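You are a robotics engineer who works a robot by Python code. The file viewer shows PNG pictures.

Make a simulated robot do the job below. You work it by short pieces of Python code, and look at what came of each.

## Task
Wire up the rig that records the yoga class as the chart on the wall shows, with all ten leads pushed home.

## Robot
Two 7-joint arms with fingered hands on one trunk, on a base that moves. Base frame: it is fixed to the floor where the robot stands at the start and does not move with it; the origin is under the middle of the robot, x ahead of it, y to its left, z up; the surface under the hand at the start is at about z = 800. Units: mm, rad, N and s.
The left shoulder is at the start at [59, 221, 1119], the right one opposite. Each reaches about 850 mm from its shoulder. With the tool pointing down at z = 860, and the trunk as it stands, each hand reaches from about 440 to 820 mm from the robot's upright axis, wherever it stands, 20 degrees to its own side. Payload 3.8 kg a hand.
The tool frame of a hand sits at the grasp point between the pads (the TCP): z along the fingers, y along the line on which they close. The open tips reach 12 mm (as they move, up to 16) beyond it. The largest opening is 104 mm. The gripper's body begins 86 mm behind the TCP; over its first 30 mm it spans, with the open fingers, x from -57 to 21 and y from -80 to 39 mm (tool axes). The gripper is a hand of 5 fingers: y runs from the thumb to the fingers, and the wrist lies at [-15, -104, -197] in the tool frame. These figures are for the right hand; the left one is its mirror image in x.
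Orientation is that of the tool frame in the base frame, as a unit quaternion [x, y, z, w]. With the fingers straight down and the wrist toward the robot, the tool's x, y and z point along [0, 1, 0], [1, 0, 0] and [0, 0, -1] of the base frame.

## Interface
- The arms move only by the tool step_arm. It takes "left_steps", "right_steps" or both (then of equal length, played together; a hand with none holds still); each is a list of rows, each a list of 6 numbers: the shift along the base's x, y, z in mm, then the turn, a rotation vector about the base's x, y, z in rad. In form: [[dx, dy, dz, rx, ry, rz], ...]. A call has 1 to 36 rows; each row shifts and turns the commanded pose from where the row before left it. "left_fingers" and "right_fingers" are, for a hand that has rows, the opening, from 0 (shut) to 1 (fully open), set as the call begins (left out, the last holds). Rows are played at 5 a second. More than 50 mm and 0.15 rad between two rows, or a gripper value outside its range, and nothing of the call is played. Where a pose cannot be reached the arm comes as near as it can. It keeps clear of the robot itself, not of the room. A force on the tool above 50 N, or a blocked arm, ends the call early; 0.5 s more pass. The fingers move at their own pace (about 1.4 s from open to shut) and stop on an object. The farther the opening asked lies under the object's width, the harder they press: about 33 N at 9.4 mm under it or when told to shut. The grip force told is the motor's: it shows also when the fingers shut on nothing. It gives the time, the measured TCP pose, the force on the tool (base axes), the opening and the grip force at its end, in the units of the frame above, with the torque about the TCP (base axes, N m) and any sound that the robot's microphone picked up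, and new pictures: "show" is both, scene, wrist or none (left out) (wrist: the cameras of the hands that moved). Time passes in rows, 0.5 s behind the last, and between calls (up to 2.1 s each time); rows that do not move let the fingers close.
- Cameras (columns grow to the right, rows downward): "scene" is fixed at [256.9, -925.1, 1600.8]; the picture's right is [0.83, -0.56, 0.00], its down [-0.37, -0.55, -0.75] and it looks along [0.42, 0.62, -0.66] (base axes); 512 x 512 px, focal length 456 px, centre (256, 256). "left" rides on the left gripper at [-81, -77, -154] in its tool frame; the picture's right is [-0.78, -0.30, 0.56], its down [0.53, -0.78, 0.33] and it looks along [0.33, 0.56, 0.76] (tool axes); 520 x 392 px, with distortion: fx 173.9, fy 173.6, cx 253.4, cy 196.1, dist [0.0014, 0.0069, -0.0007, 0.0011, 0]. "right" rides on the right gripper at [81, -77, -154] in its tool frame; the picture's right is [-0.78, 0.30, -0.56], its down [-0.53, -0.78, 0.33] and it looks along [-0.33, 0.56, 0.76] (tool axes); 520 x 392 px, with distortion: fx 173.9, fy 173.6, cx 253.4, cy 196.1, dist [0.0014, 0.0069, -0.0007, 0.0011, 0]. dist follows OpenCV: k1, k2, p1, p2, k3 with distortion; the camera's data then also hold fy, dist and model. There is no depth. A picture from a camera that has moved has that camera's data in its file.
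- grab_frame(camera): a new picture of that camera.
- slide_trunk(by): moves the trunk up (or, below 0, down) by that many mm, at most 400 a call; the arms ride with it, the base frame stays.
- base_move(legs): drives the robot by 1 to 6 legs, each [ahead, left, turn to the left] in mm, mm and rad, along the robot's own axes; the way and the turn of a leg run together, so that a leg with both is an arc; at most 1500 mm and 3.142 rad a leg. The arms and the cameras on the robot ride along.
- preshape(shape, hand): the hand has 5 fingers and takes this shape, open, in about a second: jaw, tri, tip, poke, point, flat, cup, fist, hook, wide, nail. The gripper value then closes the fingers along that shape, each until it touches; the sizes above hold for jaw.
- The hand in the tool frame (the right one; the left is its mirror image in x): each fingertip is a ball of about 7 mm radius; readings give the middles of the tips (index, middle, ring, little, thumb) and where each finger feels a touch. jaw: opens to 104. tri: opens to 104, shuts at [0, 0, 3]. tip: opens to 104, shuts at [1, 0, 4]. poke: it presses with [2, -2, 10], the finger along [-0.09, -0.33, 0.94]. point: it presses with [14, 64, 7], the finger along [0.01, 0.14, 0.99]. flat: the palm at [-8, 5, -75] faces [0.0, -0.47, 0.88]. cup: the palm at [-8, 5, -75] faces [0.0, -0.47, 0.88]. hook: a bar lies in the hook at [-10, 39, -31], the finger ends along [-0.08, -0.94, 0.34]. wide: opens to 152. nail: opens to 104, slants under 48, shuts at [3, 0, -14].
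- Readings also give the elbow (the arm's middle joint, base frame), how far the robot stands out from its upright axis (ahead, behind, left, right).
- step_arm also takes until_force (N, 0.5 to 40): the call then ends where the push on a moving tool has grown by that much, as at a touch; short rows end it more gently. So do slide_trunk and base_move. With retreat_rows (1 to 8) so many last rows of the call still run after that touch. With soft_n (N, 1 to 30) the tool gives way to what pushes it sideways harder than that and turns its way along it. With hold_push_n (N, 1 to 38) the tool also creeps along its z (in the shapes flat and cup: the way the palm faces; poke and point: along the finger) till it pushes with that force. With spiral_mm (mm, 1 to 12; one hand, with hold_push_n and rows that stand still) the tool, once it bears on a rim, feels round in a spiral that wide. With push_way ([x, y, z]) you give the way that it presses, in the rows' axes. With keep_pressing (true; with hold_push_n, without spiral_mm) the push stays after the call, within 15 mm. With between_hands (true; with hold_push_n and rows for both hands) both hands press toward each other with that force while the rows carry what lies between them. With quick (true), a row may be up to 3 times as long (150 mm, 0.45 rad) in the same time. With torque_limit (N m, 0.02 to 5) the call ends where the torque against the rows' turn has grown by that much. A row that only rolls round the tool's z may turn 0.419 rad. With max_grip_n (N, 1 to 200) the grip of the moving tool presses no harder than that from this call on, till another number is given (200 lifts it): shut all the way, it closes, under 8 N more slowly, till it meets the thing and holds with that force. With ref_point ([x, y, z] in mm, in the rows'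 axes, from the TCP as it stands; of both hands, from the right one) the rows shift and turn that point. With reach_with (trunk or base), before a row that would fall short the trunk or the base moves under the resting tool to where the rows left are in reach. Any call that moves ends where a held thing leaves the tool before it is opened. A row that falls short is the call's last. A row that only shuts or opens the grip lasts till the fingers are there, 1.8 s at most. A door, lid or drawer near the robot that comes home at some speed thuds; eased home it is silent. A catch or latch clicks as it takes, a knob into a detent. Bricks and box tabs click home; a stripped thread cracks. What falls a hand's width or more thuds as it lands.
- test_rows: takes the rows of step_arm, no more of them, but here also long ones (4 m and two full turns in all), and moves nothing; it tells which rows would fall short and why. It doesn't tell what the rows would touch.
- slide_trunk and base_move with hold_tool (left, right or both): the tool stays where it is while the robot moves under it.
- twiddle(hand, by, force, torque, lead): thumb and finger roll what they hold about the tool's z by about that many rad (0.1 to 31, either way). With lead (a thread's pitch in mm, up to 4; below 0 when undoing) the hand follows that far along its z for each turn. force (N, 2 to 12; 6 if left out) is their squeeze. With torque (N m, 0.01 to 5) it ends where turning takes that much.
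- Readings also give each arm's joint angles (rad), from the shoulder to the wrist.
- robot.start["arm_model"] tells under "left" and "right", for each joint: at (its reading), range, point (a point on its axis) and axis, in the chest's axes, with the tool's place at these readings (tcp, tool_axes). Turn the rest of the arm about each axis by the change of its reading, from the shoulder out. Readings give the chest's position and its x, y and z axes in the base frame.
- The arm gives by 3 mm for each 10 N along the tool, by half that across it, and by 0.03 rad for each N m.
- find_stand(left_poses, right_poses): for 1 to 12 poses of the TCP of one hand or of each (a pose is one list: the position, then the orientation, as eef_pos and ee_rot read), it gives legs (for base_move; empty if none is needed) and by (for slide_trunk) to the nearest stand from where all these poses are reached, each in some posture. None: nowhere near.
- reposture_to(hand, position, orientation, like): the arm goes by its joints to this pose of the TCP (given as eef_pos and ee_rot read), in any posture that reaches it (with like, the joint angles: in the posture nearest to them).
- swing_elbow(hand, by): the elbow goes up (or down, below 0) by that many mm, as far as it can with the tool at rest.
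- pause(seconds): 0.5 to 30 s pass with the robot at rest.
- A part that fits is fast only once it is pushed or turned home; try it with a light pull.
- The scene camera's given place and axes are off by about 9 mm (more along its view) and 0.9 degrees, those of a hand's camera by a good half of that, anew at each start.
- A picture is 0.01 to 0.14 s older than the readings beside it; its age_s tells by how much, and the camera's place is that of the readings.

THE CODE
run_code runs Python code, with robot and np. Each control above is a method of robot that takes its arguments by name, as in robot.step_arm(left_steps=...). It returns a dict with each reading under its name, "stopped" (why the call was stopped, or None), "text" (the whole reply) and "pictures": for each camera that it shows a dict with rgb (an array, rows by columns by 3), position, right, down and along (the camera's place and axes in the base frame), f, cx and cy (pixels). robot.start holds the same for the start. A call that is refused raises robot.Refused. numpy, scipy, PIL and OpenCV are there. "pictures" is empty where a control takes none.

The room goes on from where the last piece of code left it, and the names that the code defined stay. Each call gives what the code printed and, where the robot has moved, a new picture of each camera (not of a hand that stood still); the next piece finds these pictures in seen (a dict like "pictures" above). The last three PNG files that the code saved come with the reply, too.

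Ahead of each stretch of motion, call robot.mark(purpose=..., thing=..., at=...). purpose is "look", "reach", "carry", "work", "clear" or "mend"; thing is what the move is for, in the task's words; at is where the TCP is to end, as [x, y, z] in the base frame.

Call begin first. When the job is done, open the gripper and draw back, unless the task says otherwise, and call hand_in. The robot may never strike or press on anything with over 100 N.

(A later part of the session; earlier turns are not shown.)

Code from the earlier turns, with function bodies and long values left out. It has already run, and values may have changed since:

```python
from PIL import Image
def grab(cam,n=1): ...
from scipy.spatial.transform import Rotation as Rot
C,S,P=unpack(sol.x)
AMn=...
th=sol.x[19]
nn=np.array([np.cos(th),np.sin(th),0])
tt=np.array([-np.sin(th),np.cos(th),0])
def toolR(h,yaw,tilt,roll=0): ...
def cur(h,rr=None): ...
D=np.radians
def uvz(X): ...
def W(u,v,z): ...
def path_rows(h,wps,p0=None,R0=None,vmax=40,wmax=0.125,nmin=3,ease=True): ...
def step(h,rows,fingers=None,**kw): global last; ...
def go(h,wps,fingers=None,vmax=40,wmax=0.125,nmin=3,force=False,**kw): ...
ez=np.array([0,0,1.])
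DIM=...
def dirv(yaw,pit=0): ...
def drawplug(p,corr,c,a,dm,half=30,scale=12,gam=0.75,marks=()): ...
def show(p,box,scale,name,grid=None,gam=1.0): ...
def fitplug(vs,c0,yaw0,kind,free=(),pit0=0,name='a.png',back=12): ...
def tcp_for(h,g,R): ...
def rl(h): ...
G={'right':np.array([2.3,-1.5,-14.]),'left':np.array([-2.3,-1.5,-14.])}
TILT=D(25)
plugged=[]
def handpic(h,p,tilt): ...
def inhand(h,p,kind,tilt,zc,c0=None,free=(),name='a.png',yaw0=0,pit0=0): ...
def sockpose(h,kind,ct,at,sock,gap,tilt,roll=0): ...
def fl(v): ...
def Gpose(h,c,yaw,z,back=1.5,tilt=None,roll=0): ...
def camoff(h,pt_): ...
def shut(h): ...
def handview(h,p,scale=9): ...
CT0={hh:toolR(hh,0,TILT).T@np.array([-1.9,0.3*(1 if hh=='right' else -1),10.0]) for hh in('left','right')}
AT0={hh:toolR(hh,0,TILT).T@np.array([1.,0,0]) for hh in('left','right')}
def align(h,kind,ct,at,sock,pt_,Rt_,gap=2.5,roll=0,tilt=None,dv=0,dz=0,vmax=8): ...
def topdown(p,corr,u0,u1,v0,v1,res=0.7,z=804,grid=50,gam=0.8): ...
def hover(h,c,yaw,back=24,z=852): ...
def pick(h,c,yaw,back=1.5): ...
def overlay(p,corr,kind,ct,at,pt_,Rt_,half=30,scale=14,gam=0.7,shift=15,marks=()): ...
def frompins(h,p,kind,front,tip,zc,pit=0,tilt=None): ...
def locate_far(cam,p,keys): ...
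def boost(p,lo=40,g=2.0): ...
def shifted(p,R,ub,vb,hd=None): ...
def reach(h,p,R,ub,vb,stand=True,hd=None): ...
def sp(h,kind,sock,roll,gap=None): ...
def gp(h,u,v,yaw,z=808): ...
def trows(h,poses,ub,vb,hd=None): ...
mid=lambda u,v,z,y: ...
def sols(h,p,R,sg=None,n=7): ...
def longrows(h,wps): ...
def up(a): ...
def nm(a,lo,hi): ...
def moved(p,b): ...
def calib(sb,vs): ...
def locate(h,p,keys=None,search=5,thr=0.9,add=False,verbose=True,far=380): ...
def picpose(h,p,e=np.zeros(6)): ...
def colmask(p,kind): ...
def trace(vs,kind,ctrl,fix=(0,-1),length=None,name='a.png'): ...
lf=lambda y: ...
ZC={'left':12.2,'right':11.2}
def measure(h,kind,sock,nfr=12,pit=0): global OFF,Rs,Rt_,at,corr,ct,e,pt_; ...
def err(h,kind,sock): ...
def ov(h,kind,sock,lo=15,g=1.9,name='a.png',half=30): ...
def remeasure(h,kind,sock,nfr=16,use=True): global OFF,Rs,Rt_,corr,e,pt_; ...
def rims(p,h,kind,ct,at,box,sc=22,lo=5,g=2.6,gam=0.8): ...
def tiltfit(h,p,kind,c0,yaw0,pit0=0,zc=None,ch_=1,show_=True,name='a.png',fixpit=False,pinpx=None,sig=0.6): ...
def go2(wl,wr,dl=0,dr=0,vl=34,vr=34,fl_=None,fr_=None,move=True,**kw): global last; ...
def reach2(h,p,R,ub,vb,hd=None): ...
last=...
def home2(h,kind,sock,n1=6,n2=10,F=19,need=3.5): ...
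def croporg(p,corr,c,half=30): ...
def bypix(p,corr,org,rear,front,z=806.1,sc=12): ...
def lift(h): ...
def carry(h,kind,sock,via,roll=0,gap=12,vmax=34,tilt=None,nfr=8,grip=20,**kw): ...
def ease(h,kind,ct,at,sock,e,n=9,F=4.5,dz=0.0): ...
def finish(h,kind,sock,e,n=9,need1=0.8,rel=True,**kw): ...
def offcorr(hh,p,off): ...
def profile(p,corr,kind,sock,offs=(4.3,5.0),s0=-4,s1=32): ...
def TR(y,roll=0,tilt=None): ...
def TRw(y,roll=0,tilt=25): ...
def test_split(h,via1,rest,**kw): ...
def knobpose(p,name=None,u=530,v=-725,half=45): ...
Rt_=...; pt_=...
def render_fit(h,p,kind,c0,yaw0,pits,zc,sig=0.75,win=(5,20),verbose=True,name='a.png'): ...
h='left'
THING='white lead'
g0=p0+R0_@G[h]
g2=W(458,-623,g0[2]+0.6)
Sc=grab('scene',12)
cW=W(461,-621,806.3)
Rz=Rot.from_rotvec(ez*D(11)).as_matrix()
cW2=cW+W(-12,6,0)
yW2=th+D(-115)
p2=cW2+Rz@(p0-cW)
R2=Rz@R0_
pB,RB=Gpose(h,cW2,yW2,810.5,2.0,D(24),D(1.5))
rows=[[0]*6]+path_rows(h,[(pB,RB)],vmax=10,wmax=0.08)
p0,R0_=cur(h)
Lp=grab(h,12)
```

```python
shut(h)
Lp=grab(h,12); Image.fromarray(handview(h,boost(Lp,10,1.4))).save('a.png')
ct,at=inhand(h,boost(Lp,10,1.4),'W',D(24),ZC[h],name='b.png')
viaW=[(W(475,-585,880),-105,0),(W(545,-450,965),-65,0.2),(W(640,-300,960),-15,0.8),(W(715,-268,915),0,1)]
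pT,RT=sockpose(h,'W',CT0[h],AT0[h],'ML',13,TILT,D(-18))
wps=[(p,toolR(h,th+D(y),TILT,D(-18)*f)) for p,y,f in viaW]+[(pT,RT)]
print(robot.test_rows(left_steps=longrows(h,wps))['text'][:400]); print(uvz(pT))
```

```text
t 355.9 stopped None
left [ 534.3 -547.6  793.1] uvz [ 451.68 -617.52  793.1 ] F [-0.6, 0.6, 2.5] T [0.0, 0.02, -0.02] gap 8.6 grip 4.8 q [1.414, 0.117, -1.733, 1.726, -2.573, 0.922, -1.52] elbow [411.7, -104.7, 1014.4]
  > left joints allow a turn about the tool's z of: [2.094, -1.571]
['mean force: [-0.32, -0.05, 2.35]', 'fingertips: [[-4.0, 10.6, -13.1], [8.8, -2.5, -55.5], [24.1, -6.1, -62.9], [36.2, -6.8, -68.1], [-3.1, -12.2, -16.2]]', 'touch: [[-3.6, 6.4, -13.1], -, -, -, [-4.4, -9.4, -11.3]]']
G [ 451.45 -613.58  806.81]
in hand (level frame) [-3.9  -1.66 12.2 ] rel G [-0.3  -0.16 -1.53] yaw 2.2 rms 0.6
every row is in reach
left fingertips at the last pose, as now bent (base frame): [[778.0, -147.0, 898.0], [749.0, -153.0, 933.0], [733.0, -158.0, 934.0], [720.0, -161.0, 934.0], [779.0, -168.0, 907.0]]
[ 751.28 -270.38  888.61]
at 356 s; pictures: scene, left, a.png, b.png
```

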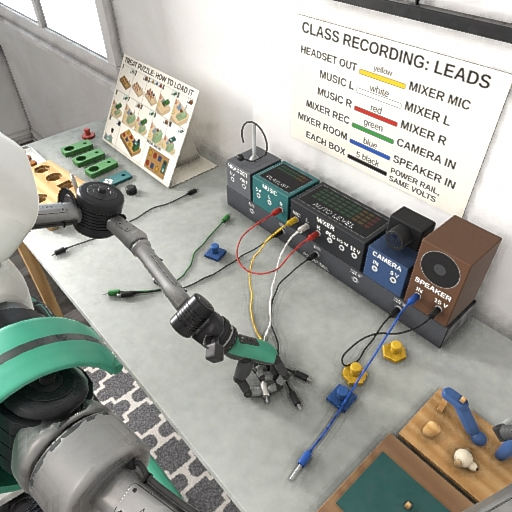

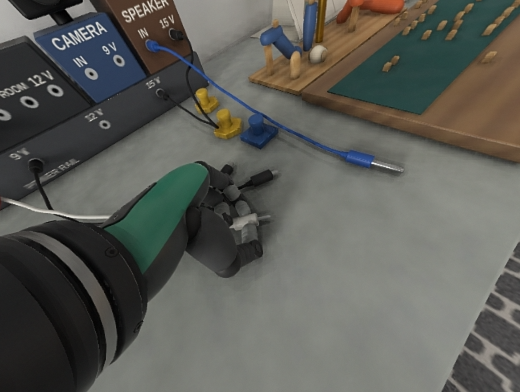

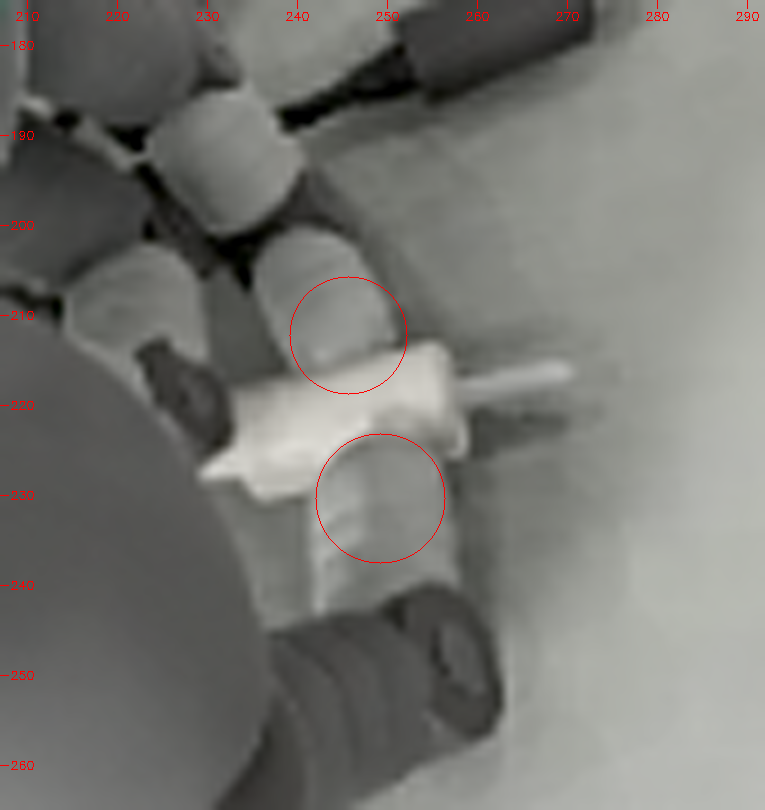

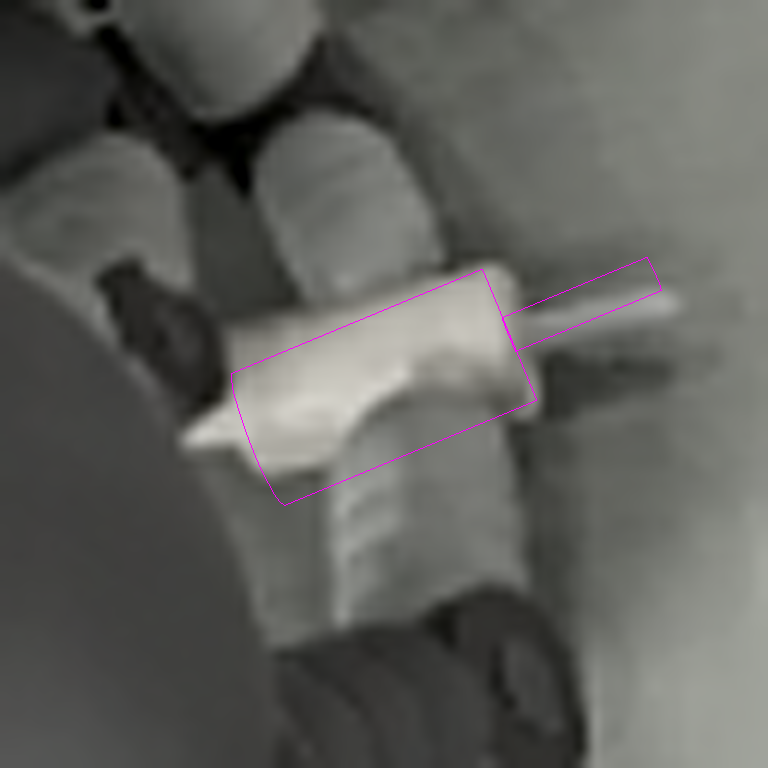

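```python
viaW=[(W(462,-590,848),-112,0),(W(490,-450,888),-104,0),(W(530,-312,900),-88,0.1),(W(600,-254,903),-56,0.35),(W(672,-256,898),-20,0.8),(W(722,-269,890),0,1)]
wps=[(p,toolR(h,th+D(y),TILT,D(-18)*f)) for p,y,f in viaW]+[(pT,RT)]
t=robot.test_rows(left_steps=longrows(h,wps))['text']; print(t[:300])
if 'every row is in reach' in t:
    ok=carry(h,'W','ML',viaW,roll=D(-18),gap=13,wmax=0.14,nfr=16)
```

```text
every row is in reach
left fingertips at the last pose, as now bent (base frame): [[778.0, -147.0, 898.0], [749.0, -153.0, 933.0], [733.0, -158.0, 934.0], [720.0, -161.0, 934.0], [779.0, -168.0, 907.0]]
t 357.1 stopped None
left [ 534.7 -545.9  813.1] uvz [ 452.32 -615.89  813.1 ] F [0.2, -0.6, 0.0] T [-0.02, -0.01, 0.0] gap 7.7 grip 5.8 q [1.445, 0.126, -1.71, 1.758, -2.534, 0.949, -1.529] elbow [410.8, -102.3, 1026.3]
  > left joints allow a turn about the tool's z of: [2.094, -1.745]
['fingertips: [[-2.9, 10.2, -13.2], [8.9, -3.2, -57.8], [24.6, -5.2, -64.6], [37.2, -6.2, -70.0], [-3.5, -12.6, -14.9]]', 'touch: [[-2.4, 4.5, -12.6], -, -, -, [-3.7, -8.6, -14.4]]']
24 every row is in reach
t 362.3 stopped None
left [ 780.6 -161.3  887.4] uvz [ 750.03 -269.84  887.4 ] F [-0.2, -0.1, 0.7] T [-0.03, 0.01, 0.02] gap 5.7 grip 9.2 q [1.607, 0.321, -1.449, 1.121, -2.229, 1.587, -0.583] elbow [411.4, -46.1, 1080.8]
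  > left joints allow a turn about the tool's z of: [3.665, -0.873]
['fingertips: [[-3.2, 9.5, -12.5], [9.2, -3.6, -58.9], [25.0, -4.1, -66.1], [36.2, -4.7, -71.3], [-3.5, -12.6, -14.9]]', 'touch: [[-3.1, 5.4, -12.4], -, -, -, [-3.6, -7.7, -13.1]]']
locate ['M5', 'ML'] true - reading (uvz) [ 0.52 -1.76  0.6 ] res 0.06
OFF [ 0.28 -1.95 -0.62]
in hand (level frame) [10.07 21.62 12.2 ] rel G [13.9  23.12 -1.46] yaw 98.1 rms 0.8
tip - socket (u,v,z) [-32.3   44.38 -15.65] axis yaw,pitch [ 70.09 -18.08]
at 362 s; pictures: scene, left, a.png
```

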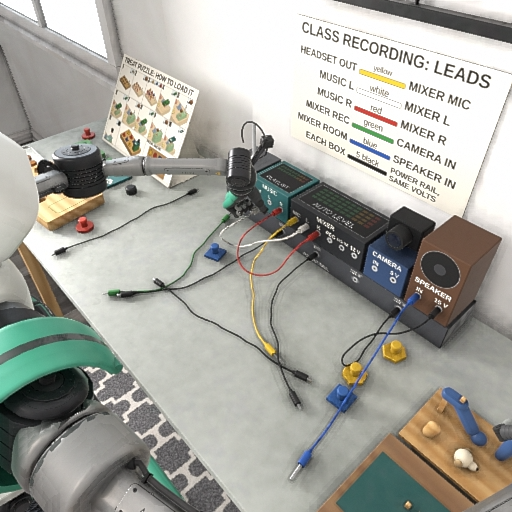

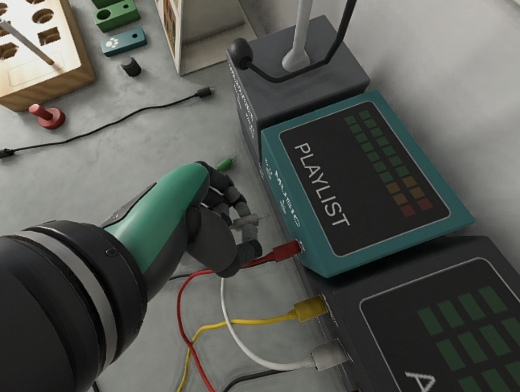

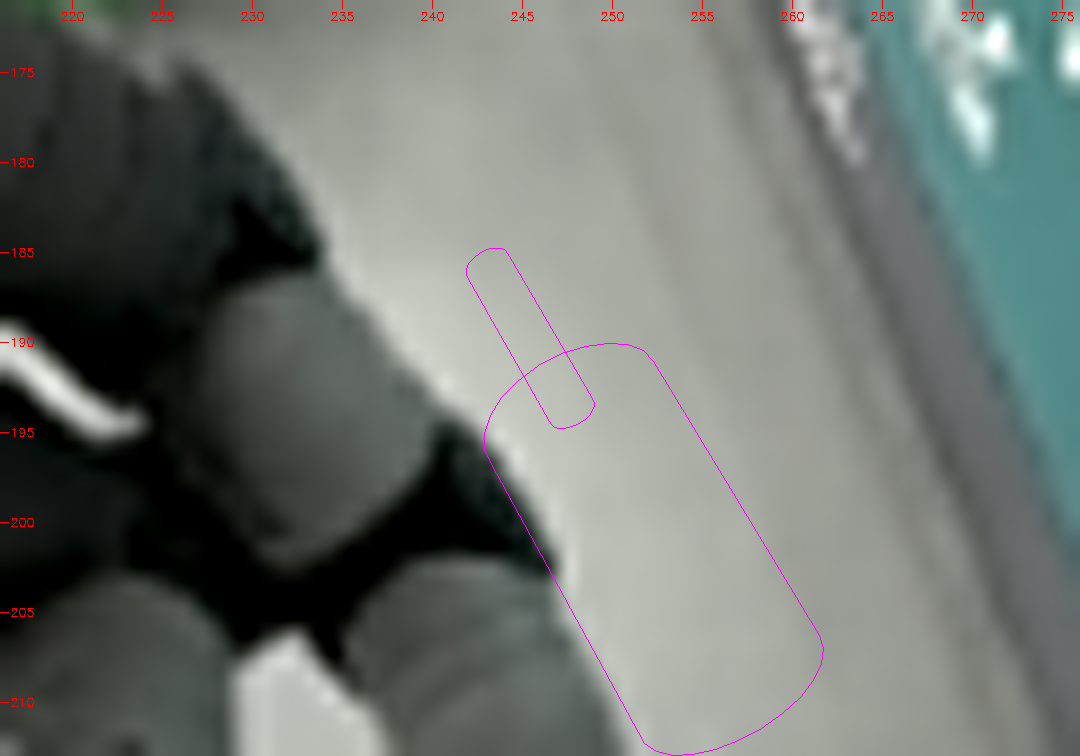

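```python
Rs=grab(h,40)
ct,at=CT0[h].copy(),AT0[h].copy()
q=boost(Rs,45,3.2)
show(q,(225,200,285,240),18,'b.png',grid=5,gam=0.9)
e=err(h,'W','ML'); ov(h,'W','ML',lo=40,g=3.0)
Sc=grab('scene',10); show(Sc,(205,180,335,290),8,'c.png',gam=0.8)
```

```text
tip - socket (u,v,z) [-13.75  -1.17  -0.6 ] axis yaw,pitch [-0.03  0.06]
at 362 s; pictures: b.png, a.png, c.png
```

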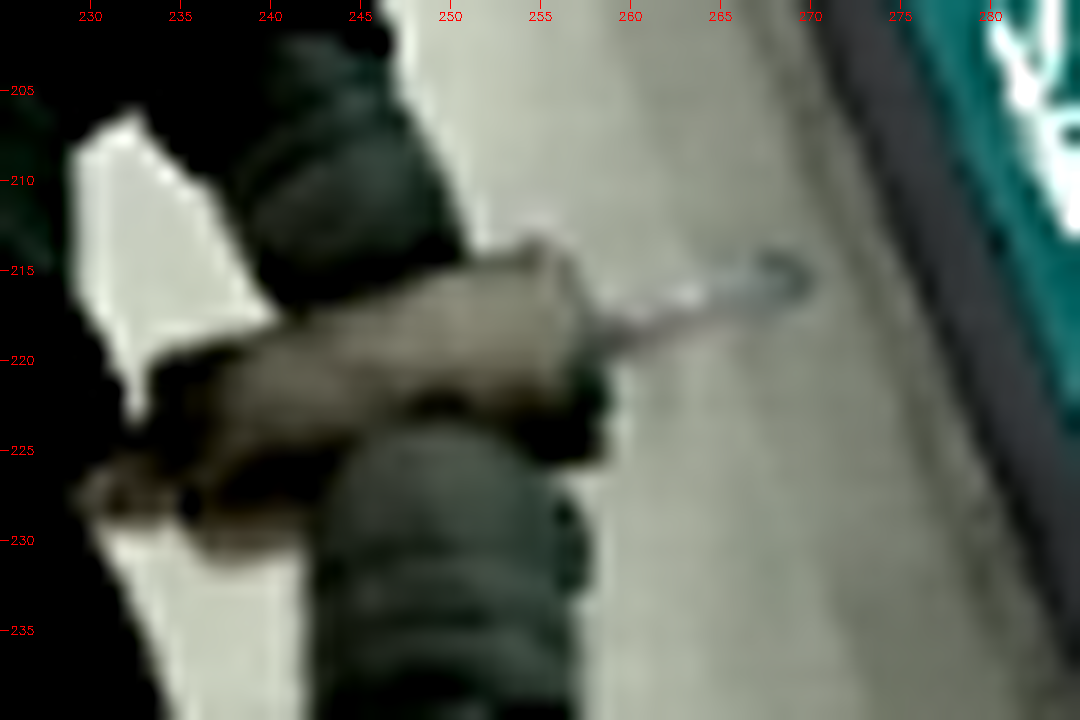

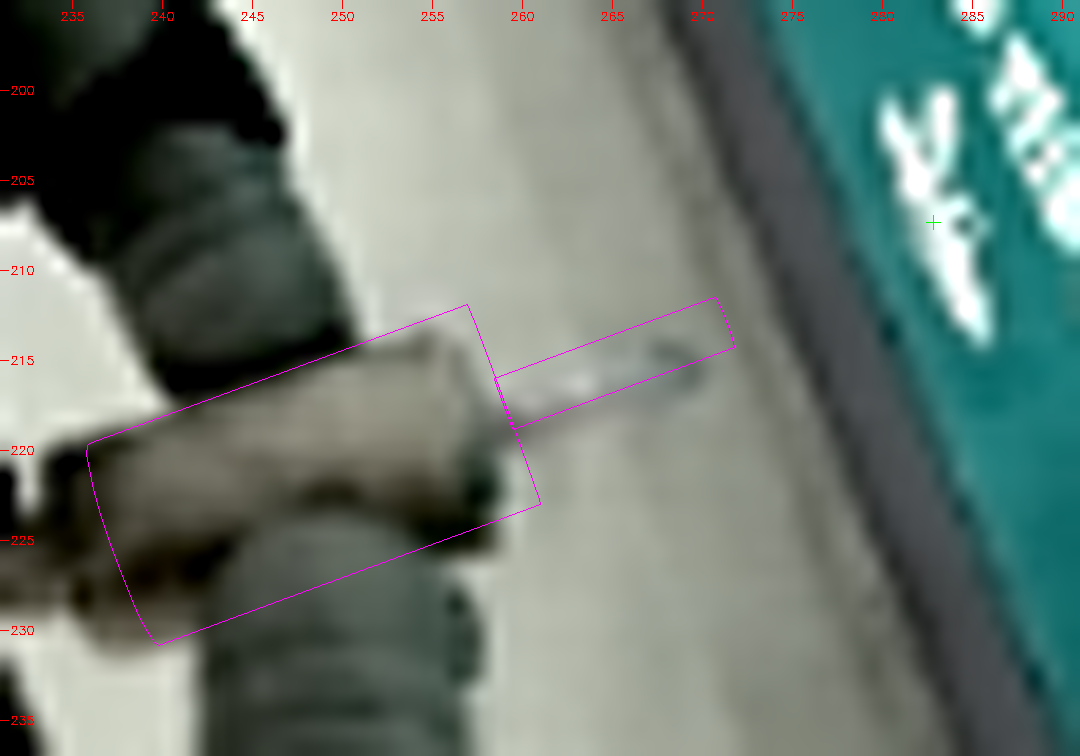

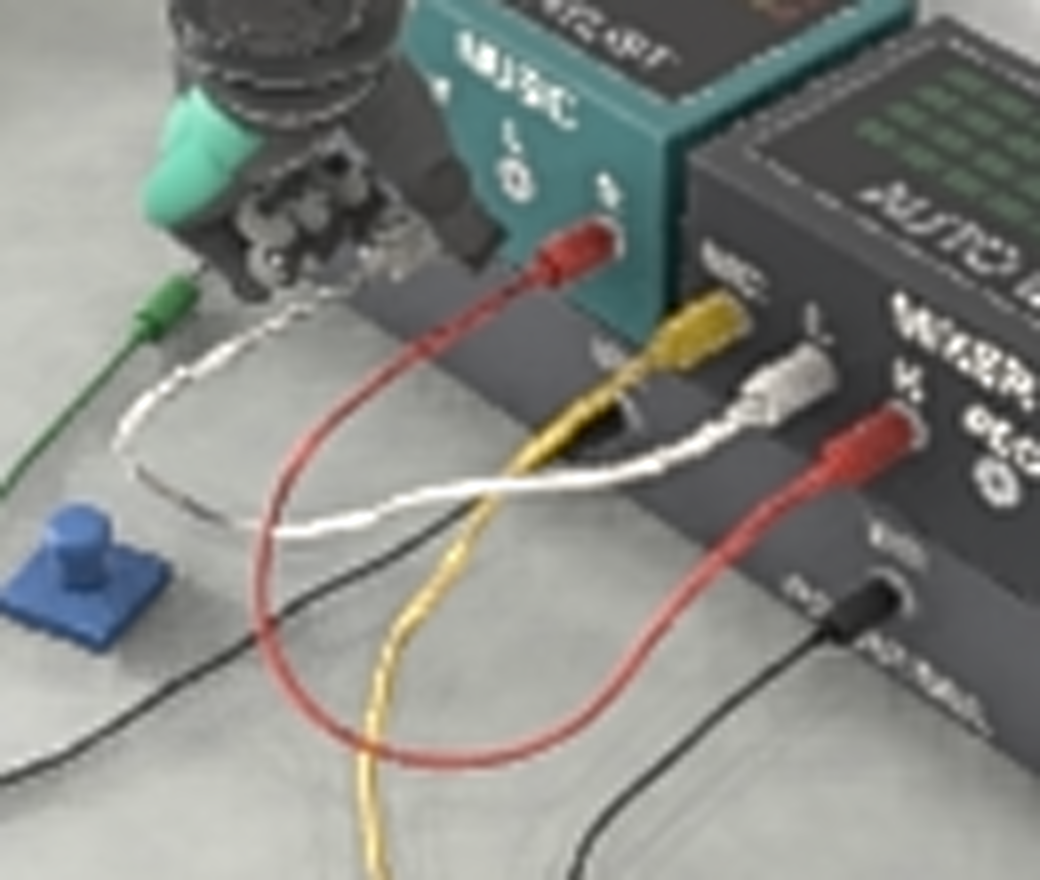

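```python
ct,at=frompins(h,Rs,'W',(257.2,219.1),(270.2,215.2),12.2)
e=err(h,'W','ML')
q,Rl=handpic(h,Rs,TILT); cl=Rl@ct; al=Rl@at
o=render_fit(h,Rs,'W',cl[:2],np.arctan2(al[1],al[0]),[-4,0,4,8,12,16],12.2,name='b.png')
ov(h,'W','ML',lo=40,g=3.0)
```

```text
pin length 14.5 centre [-3.38 -0.9  12.2 ] yaw -3.9
tip - socket (u,v,z) [-16.19  -3.15   0.05] axis yaw,pitch [-3.77  1.29]
-4 cost 8641 x,y [-3.24 -0.42] yaw -3.5 dr 0.32
0 cost 8172 x,y [-3.23 -0.57] yaw -4.6 dr 0.3
4 cost 7850 x,y [-3.24 -0.79] yaw -5.8 dr 0.13
8 cost 8493 x,y [-3.12 -0.83] yaw -7.5 dr 0.17
12 cost 9544 x,y [-3.14 -0.89] yaw -9.7 dr 0.09
16 cost 10951 x,y [-3.09 -0.93] yaw -11.3 dr 0.04
at 362 s; pictures: b.png, a.png
```

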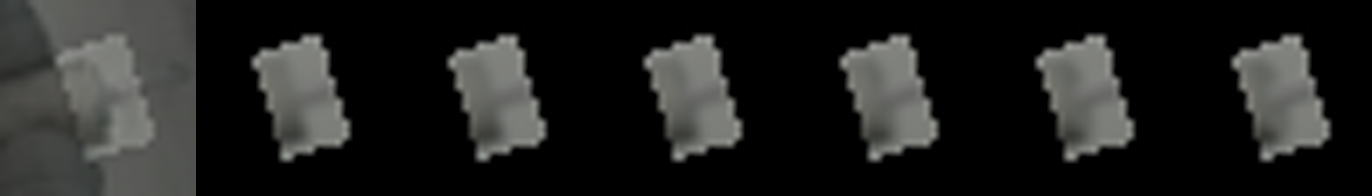

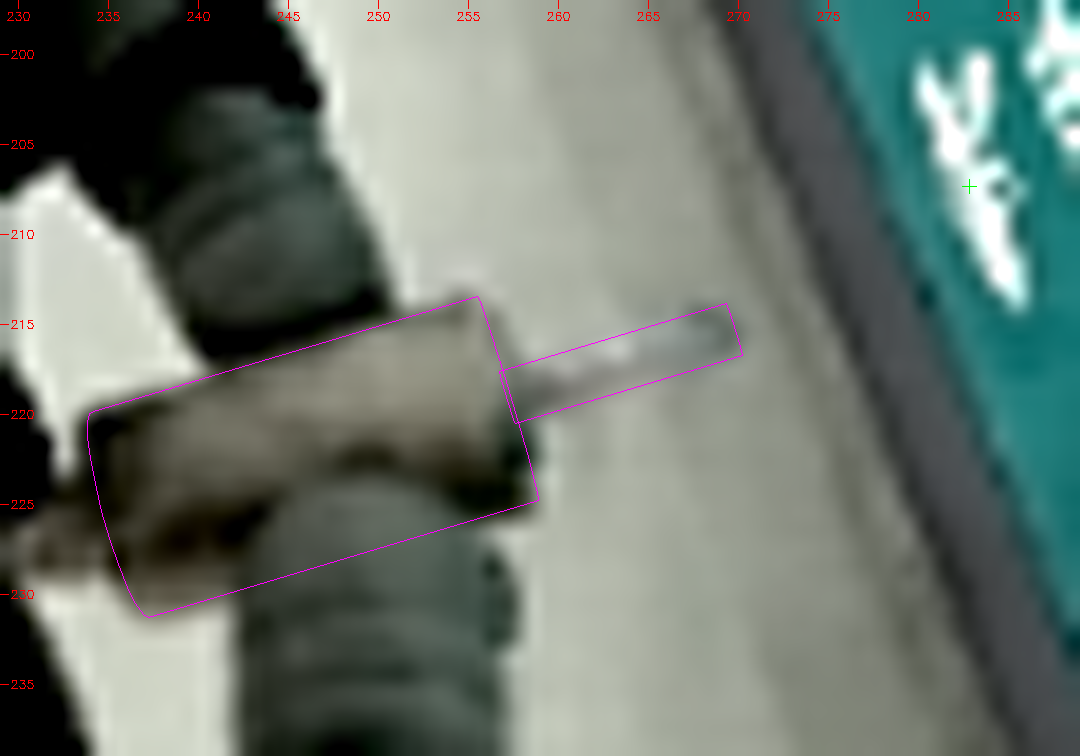

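```python
ct,at=frompins(h,Rs,'W',(257.2,219.1),(270.0,215.3),12.2,pit=D(1.5))
e=err(h,'W','ML')
align(h,'W',ct,at,'ML',pt_,Rt_,gap=3.5,roll=D(-18))
remeasure(h,'W','ML',30); ov(h,'W','ML',lo=40,g=2.6)
```

```text
pin length 14.2 centre [-3.36 -0.86 12.2 ] yaw -4.8
tip - socket (u,v,z) [-16.21  -3.3    0.81] axis yaw,pitch [-4.17  2.99]
t 363.8 stopped None
left [ 792.9 -157.3  888. ] uvz [ 762.77 -267.62  888.  ] F [0.4, 0.2, -0.2] T [0.01, 0.0, 0.02] gap 6.0 grip 9.3 q [1.628, 0.211, -1.443, 0.913, -2.204, 1.607, -0.623] elbow [418.4, -77.9, 1084.6]
  > left joints allow a turn about the tool's z of: [3.665, -0.349]
locate [] true - reading (uvz) [0.62 0.02 0.15] res None
tip - socket (u,v,z) [-2.61  0.33 -0.77] axis yaw,pitch [0.08 0.14]
at 364 s; pictures: scene, left, a.png
```

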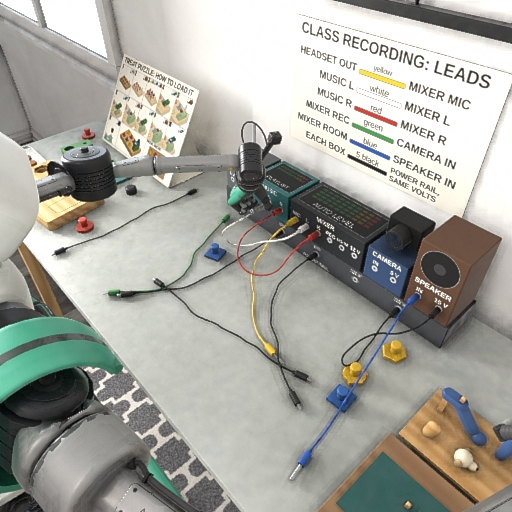

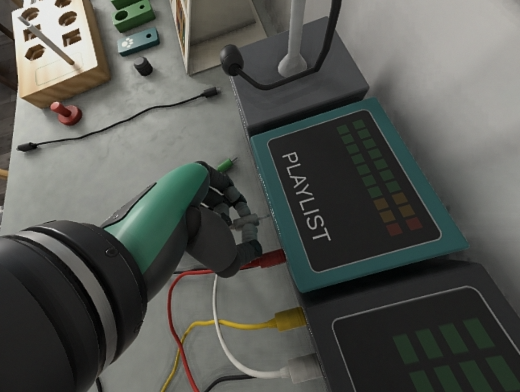

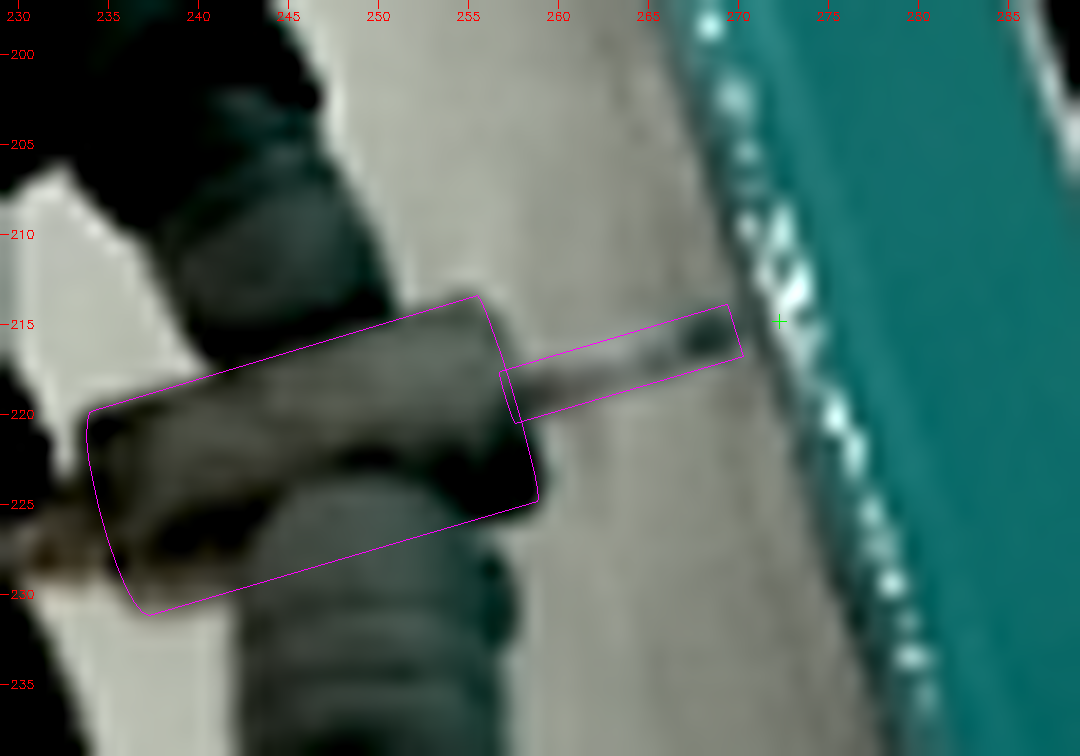

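```python
sn=finish(h,'W','ML',e,need1=1.5); print(sn,plugged)
```

```text
t 366.3 stopped None
left [ 800.3 -156.7  888. ] uvz [ 770.18 -268.07  888.  ] F [-3.4, 0.9, 0.9] T [0.01, 0.0, 0.01] gap 6.0 grip 10.3 q [1.635, 0.182, -1.445, 0.852, -2.204, 1.59, -0.648] elbow [425.2, -86.7, 1085.9]
  > left joints allow a turn about the tool's z of: [3.491, -0.349]
['mean force: [-1.38, 0.07, -0.23]', 'fingertips: [[-3.3, 9.1, -13.0], [9.2, -3.6, -58.9], [24.6, -3.4, -64.5], [36.2, -4.7, -71.3], [-3.5, -12.6, -14.9]]', 'touch: [[-3.1, 5.0, -12.8], -, -, -, [-4.0, -8.1, -13.7]]']
tip by readings [ 3.87  1.77 -0.23]
t 367.8 stopped None
left [ 804.8 -155.7  889.4] uvz [ 774.78 -267.71  889.4 ] F [-5.3, -1.1, -0.4] T [0.0, -0.06, 0.01] gap 6.1 grip 12.6 q [1.639, 0.159, -1.445, 0.805, -2.204, 1.576, -0.668] elbow [423.4, -90.0, 1087.4]
  > left joints allow a turn about the tool's z of: [3.491, -0.175]
['mean force: [-3.52, -0.5, 0.33]', 'fingertips: [[-2.8, 9.0, -12.7], [9.2, -3.6, -58.9], [24.6, -3.4, -64.5], [36.2, -4.7, -71.3], [-3.5, -12.6, -14.9]]', 'touch: [[-2.2, 4.9, -11.8], -, -, -, [-4.1, -7.7, -12.8]]']
tip by readings [8.49 2.11 1.13]
t 370.1 stopped None
left [ 811.8 -154.2  889.3] uvz [ 781.92 -267.21  889.3 ] F [-16.3, -2.4, -0.1] T [0.05, -0.19, 0.06] gap 5.9 grip 19.5 q [1.646, 0.099, -1.447, 0.682, -2.201, 1.543, -0.717] elbow [429.8, -107.2, 1089.6]
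  > left joints allow a turn about the tool's z of: [3.316, -0.175]
  > heard: snap
['mean force: [-10.63, -1.29, -0.25]', 'fingertips: [[-3.6, 10.7, -13.3], [9.2, -3.6, -58.9], [24.6, -3.4, -64.5], [36.2, -4.7, -71.3], [-0.4, -11.8, -16.2]]', 'touch: [[-4.2, 4.7, -10.7], -, -, -, [-3.4, -7.0, -12.5]]']
tip by readings [15.61  2.61  1.08]
snap True
t 371.5 stopped None
left [ 809.2 -154.7  889.9] uvz [ 779.27 -267.34  889.9 ] F [5.0, -0.2, 0.8] T [0.0, 0.03, -0.06] gap 4.9 grip 20.2 q [1.642, 0.143, -1.447, 0.771, -2.203, 1.564, -0.684] elbow [426.9, -95.7, 1088.8]
  > left joints allow a turn about the tool's z of: [3.316, -0.175]
moved back 2.6 mean F [-0.54, -0.31, -0.09]
t 372.9 stopped None
left [ 808.1 -154.4  889.4] uvz [ 778.23 -266.89  889.4 ] F [0.3, 0.3, 0.2] T [-0.02, 0.01, -0.01] gap 25.4 grip 0.1 q [1.642, 0.14, -1.449, 0.764, -2.201, 1.564, -0.684] elbow [428.2, -96.8, 1089.8]
  > left joints allow a turn about the tool's z of: [3.316, -0.175]
True ['P3', 'P2', 'MR', 'XMIC', 'XL', 'XR', 'P5', 'S15', 'SIN', 'ML']
at 373 s; pictures: scene, left
```

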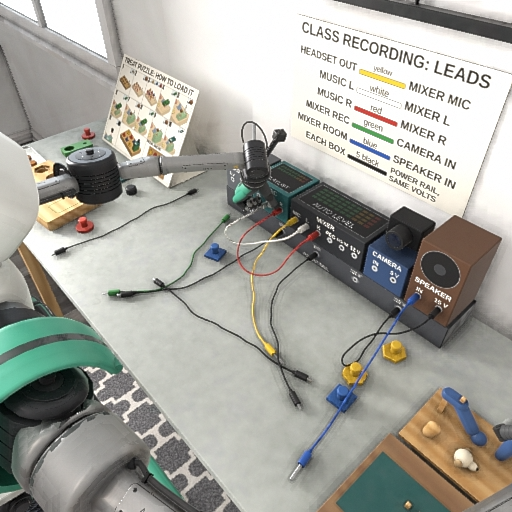

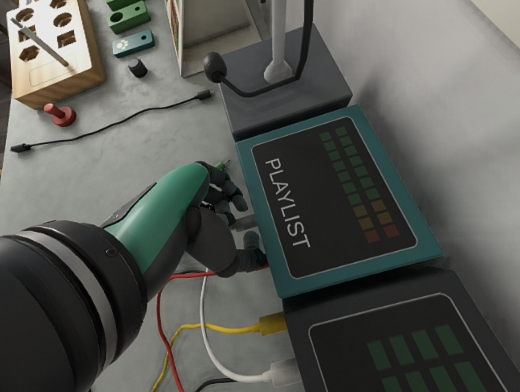

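```python
Sc=grab('scene',16)
Image.fromarray(topdown(Sc,C['scene'],290,810,100,-830,res=0.62,z=804,grid=50,gam=0.8)).save('a.png')
Image.fromarray(topdown(Sc,C['scene'],430,640,-480,-760,res=0.25,z=805,grid=20,gam=0.7)).save('b.png')
Image.fromarray(topdown(Sc,C['scene'],320,560,-100,-380,res=0.25,z=805,grid=20,gam=0.7)).save('c.png')
```

```text
at 373 s; pictures: a.png, b.png, c.png
```

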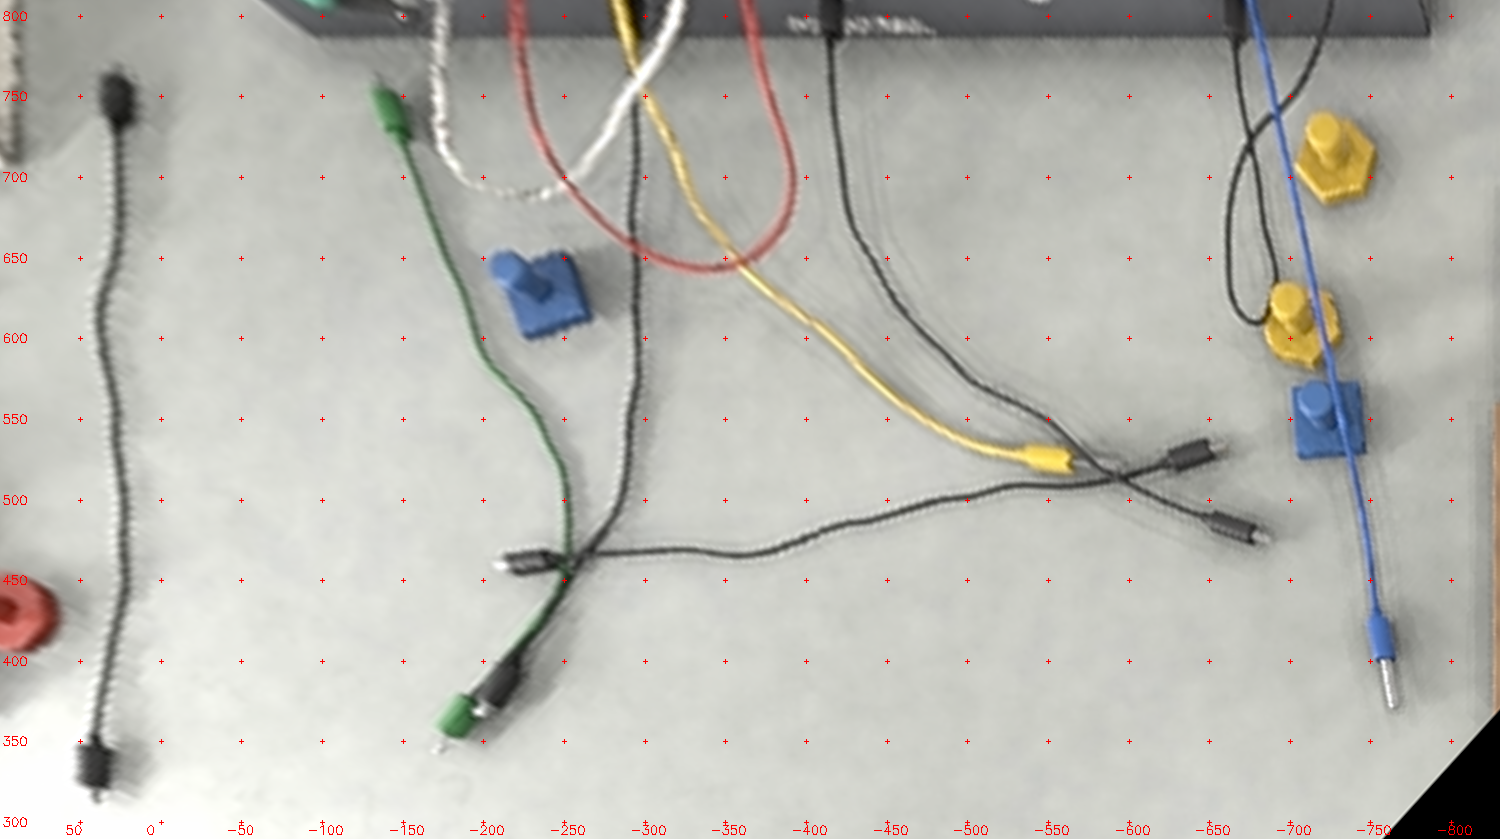

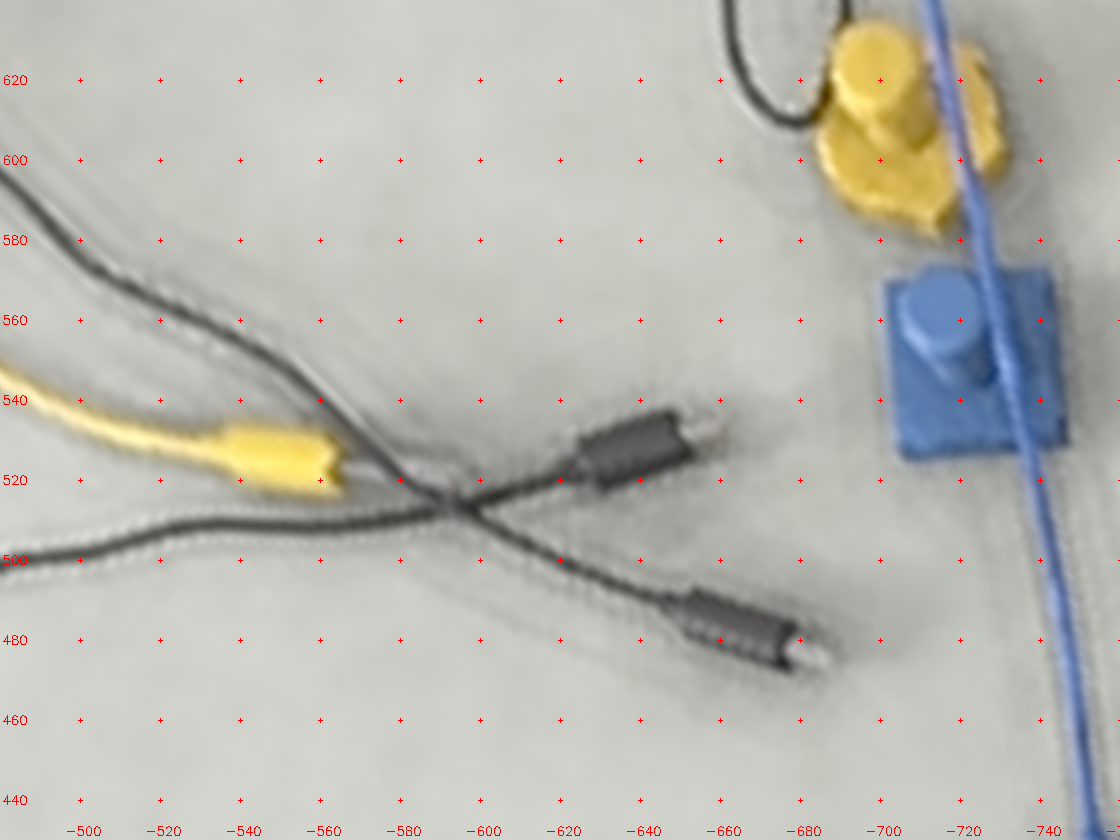

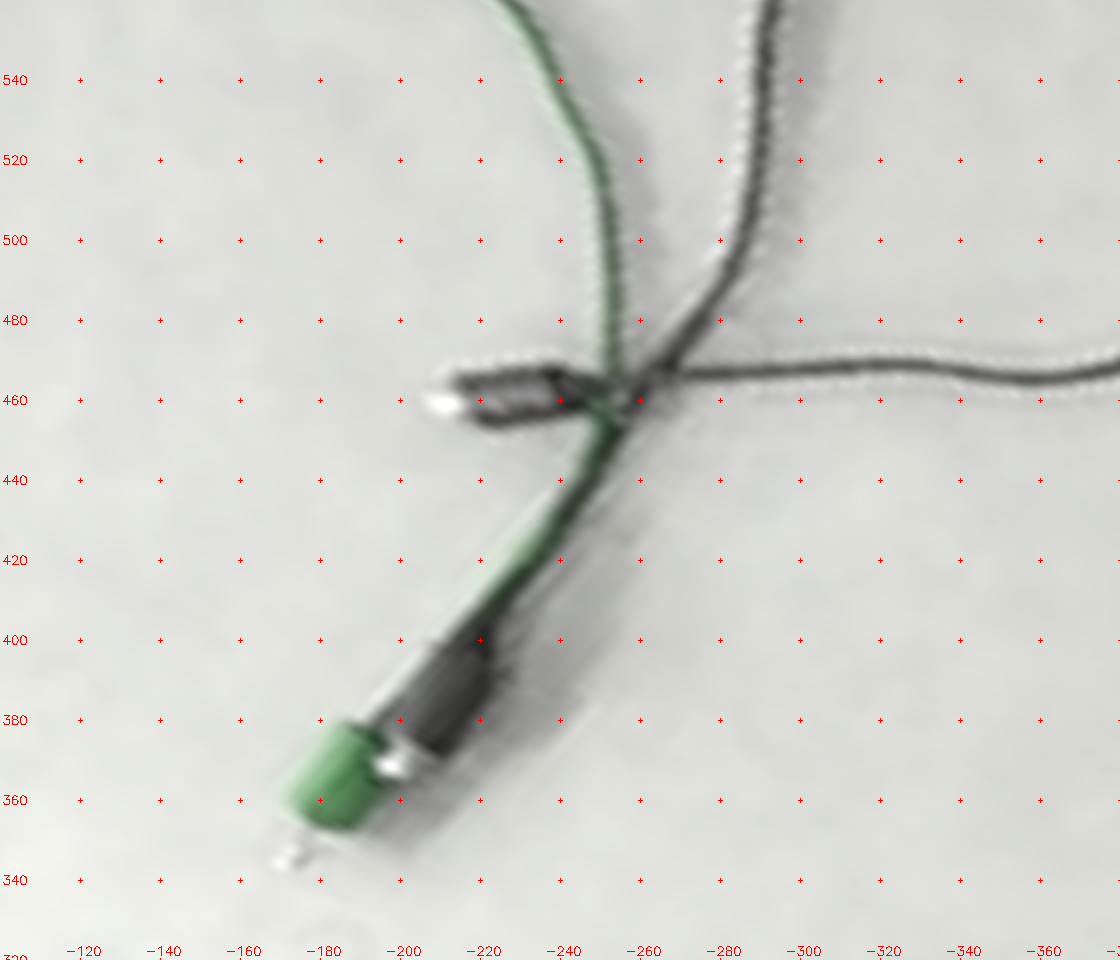

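```python
poses={'R K3n':('right',gp('right',482,-666,252)),'R K4l':('right',gp('right',462,-228,97)),'R P4':('right',sp('right','K','P4',0)),'R C5':('right',sp('right','K','C5',-8)),
'R Gf':('right',gp('right',740,-140,20)),'R XREC':('right',sp('right','G','XREC',18)),'R XROOM':('right',sp('right','B','XROOM',18)),'R X12':('right',sp('right','K','X12',18)),'R CIN':('right',sp('right','G','CIN',6)),'R Bf':('right',gp('right',415,-757,187)),
'R K2n':('right',gp('right',385,-208,145)),'R H5':('right',sp('right','K','H5',-15)),'R HOUT':('right',sp('right','Y','HOUT',-15)),
'L Gf':('left',gp('left',740,-140,20)),'L XREC':('left',sp('left','G','XREC',16)),'L K3n':('left',gp('left',482,-666,-108)),'L K4r':('left',gp('left',527,-638,-72)),'L P4':('left',sp('left','K','P4',-10)),'L C5':('left',sp('left','K','C5',-18)),
'L K2n':('left',gp('left',385,-208,-215)),'L K1n':('left',gp('left',338,40,-180)),'L K1f':('left',gp('left',746,26,0)),'L P1':('left',sp('left','K','P1',0)),'L M5':('left',sp('left','K','M5',-18)),'L H5':('left',sp('left','K','H5',-18)),'L Yr':('left',gp('left',525,-550,-95))}
vbs=[-100,-170,-240,-310,-390,-480,-560,-640,-720,-800]
print(' '*8,'  '.join('%10d'%v for v in vbs))
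for k,(hh,(p,R)) in poses.items(): print('%-8s'%k,'  '.join(reach2(hh,p,R,55,v) for v in vbs))
```

```text
-100        -170        -240        -310        -390        -480        -560        -640        -720        -800
R K3n      33  0.30    64  0.23    87  0.22   102  0.26   107  0.29    99  0.32    79  0.35    48  0.33     8  0.10   -38   -  
R K4l     325  0.17   320  0.19   299  0.27   266  0.39   216  0.60   150  0.37    86  0.08    17 -0.30   -53   -    -125   -  
R P4       29  0.77    40  0.72    43  0.63    38  0.56    22  0.52    -7   -     -42   -     -85   -    -134   -    -188   -  
R C5       18  0.65    38  0.75    49  0.65    52  0.58    45  0.52    24  0.45    -4   -     -41   -     -85   -    -135   -  
R Gf       46  0.47    12  0.17   -26   -     -70   -    -125   -    -192   -    -255   -    -320   -    -388   -    -457   -  
R XREC     48  0.76    56  0.69    55  0.60    46  0.53    25  0.48    -8   -     -48   -     -94   -    -146   -    -202   -  
R XROOM    41  0.79    53  0.75    57  0.64    52  0.56    36  0.51     6  0.25   -29   -     -72   -    -121   -    -176   -  
R X12      31  0.79    47  0.77    55  0.70    55  0.60    44  0.52    19  0.42   -12   -     -52   -     -99   -    -151   -  
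R CIN      24  0.72    43  0.76    53  0.70    55  0.61    47  0.54    24  0.47    -5   -     -43   -     -88   -    -139   -  
R Bf      -57   -      -5   -      43  0.27    87  0.36   130  0.51   166  0.62   185  0.71   190  0.71   180  0.76   156  0.87
R K2n     297  0.28   295  0.28   278  0.35   249  0.46   203  0.65   141  0.41    79  0.12    13 -0.28   -55   -    -126   -  
R H5      -45   -     -84   -    -127   -    -174   -    -232   -    -300   -    -364   -    -431   -    -499   -    -568   -  
R HOUT    -21   -     -56   -     -97   -    -141   -    -196   -    -263   -    -326   -    -391   -    -458   -    -526   -  
L Gf      -83   -     -47   -     -17   -       6  0.36    25  0.48    33  0.53    29  0.61    14  0.59    -9   -     -43   -  
L XREC   -308   -    -254   -    -202   -    -153   -    -101   -     -50   -     -11   -      18  0.40    39  0.45    50  0.52
L K3n    -120   -     -58   -       1 -0.44    58  0.03   121  0.33   184  0.36   231  0.29   266  0.34   286  0.32   287  0.31
L K4r    -147   -     -84   -     -23   -      36 -0.12   101  0.20   168  0.40   221  0.37   263  0.25   291  0.12   301  0.13
L P4     -323   -    -268   -    -216   -    -167   -    -114   -     -61   -     -21   -      10  0.34    33  0.62    45  0.69
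L C5     -370   -    -313   -    -258   -    -206   -    -149   -     -91   -     -45   -      -6   -      24  0.47    45  0.65
L K2n      97  0.50   133  0.72   162  0.71   181  0.66   190  0.57   182  0.49   161  0.37   127  0.31    83  0.38    32  0.30
L K1n     271  0.37   260  0.42   236  0.52   201  0.50   152  0.41    88  0.33    26  0.20   -40   -    -109   -    -180   -  
L K1f      33  0.49    52  0.58    64  0.62    67  0.59    59  0.59    37  0.65     8  0.48   -29   -     -75   -    -126   -  
L P1      -92   -     -53   -     -19   -       7  0.32    30  0.58    43  0.66    43  0.64    33  0.64    11  0.55   -18   -  
L M5      -66   -     -28   -       2  0.18    28  0.51    48  0.67    57  0.71    54  0.75    39  0.80    14  0.59   -19   -  
L H5      -11   -      16  0.38    38  0.61    52  0.66    57  0.69    50  0.75    32  0.81     4  0.40   -31   -     -75   -  
L Yr      -43   -      15 -0.22    71  0.13   123  0.35   177  0.38   226  0.26   257  0.26   272  0.37   269  0.38   249  0.46
at 373 s; pictures: none, as the robot has not moved
```

```python
vbs=[-140,-240,-310,-390,-480,-560]
for (u,v) in [(527,-638),(560,-560),(500,-520)]:
    for y in (250,262,275,288,300):
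        p,R=gp('right',u,v,y); print(u,v,y,'  '.join(reach2('right',p,R,55,vb) for vb in vbs))
print(AMn['right']['rng'])
print(last['right_joint angles'])
```

```text
527 -638 250   20  0.18    49  0.20    60  0.21    62  0.25    50  0.26    28  0.24
527 -638 262   41  0.27    67  0.22    75  0.24    73  0.26    57  0.26    32  0.22
527 -638 275   68  0.21    91  0.22    96  0.25    90  0.25    70  0.25    41  0.21
527 -638 288   97  0.12   117  0.25   120  0.25   111  0.26    87  0.26    54  0.22
527 -638 300  125  0.05   144  0.22   145  0.25   134  0.28   106  0.27    71  0.24
560 -560 250   13  0.14    29  0.18    30  0.20    21  0.17     0   -     -30   -  
560 -560 262   32  0.19    44  0.20    42  0.21    29  0.19     3  0.07   -29   -  
560 -560 275   56  0.24    64  0.21    59  0.24    43  0.21    13  0.13   -23   -  
560 -560 288   83  0.18    88  0.25    80  0.25    61  0.23    27  0.17   -11   -  
560 -560 300  110  0.10   113  0.28   103  0.25    81  0.25    44  0.23     2 -0.02
500 -520 250   78  0.23    88  0.26    84  0.29    69  0.33    39  0.29     2  0.05
500 -520 262   96  0.23   101  0.28    94  0.29    74  0.29    40  0.26     0   -  
500 -520 275  118  0.23   119  0.27   108  0.27    85  0.28    46  0.24     2 -0.03
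500 -520 288  144  0.24   141  0.27   127  0.28   100  0.27    57  0.24    10 -0.01
500 -520 300  170  0.26   165  0.27   148  0.28   118  0.29    72  0.24    22  0.03
[[-1.15  2.97]
 [-0.4   2.57]
 [-2.57  2.57]
 [ 0.03  2.51]
 [-2.86  2.86]
 [-2.01  2.01]
 [-3.    3.  ]]
[1.351, 1.424, -0.899, 1.114, 1.806, -1.246, 0.061]
at 373 s; pictures: none, as the robot has not moved
```

```python
c3,y3,_,_=fitplug([(Sc,C['scene'])],W(482,-665,806.1),th+D(-110),'K',back=3)
h='right'
y3=th+D(250)
pH,RH=hover('right',c3,y3,22,850)
R=lambda y,t=25,r=0:toolR('right',th+D(y),D(t),D(r))
wr=[(W(540,-850,985),R(135,30)),(W(495,-715,930),R(210,27)),(pH,RH)]
pk=Gpose('right',c3,y3,808)
via3=[(W(490,-650,870),243,0),(W(520,-610,930),200,0),(W(570,-575,960),140,0),(W(630,-580,955),70,0.3),(W(695,-632,920),18,0.8)]
pT,RT=sockpose('right','K',CT0['right'],AT0['right'],'C5',13,TILT,D(-8))
allw=wr+[pk]+[(p,R(y,25,-8*f)) for p,y,f in via3]+[(pT,RT)]
print(robot.test_rows(right_steps=longrows('right',allw))['text'][:900])
pl,Rl_=cur('left')
L=lambda y,t=25,r=0:toolR('left',th+D(y),D(t),D(r))
wl=[(pl-nn*16+ez*16,Rl_),(pl-nn*70+ez*65+tt*15,Rl_),(W(610,-130,1010),L(-20,35,-6)),(W(540,-10,1030),L(-35,42))]
print(robot.test_rows(left_steps=longrows('left',wl))['text'][:600])
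go2(wl,wr,move=False)
```

```text
plug K uvz [ 482.32 -665.19  806.1 ] yaw rel -110.0 pit 0.0 {'L': 24.0, 'D': 12.2, 'pl': 9.5, 'pd': 5.5} rms 0.73
every row is in reach
right fingertips at the last pose, as now bent (base frame): [[840.0, -553.0, 905.0], [813.0, -529.0, 927.0], [794.0, -529.0, 926.0], [780.0, -530.0, 927.0], [834.0, -513.0, 900.0]]
every row is in reach
left fingertips at the last pose, as now bent (base frame): [[539.0, 87.0, 1041.0], [500.0, 80.0, 1060.0], [482.0, 87.0, 1057.0], [470.0, 92.0, 1054.0], [519.0, 51.0, 1042.0]]
27 every row is in reach
at 373 s; pictures: scene, a.png
```

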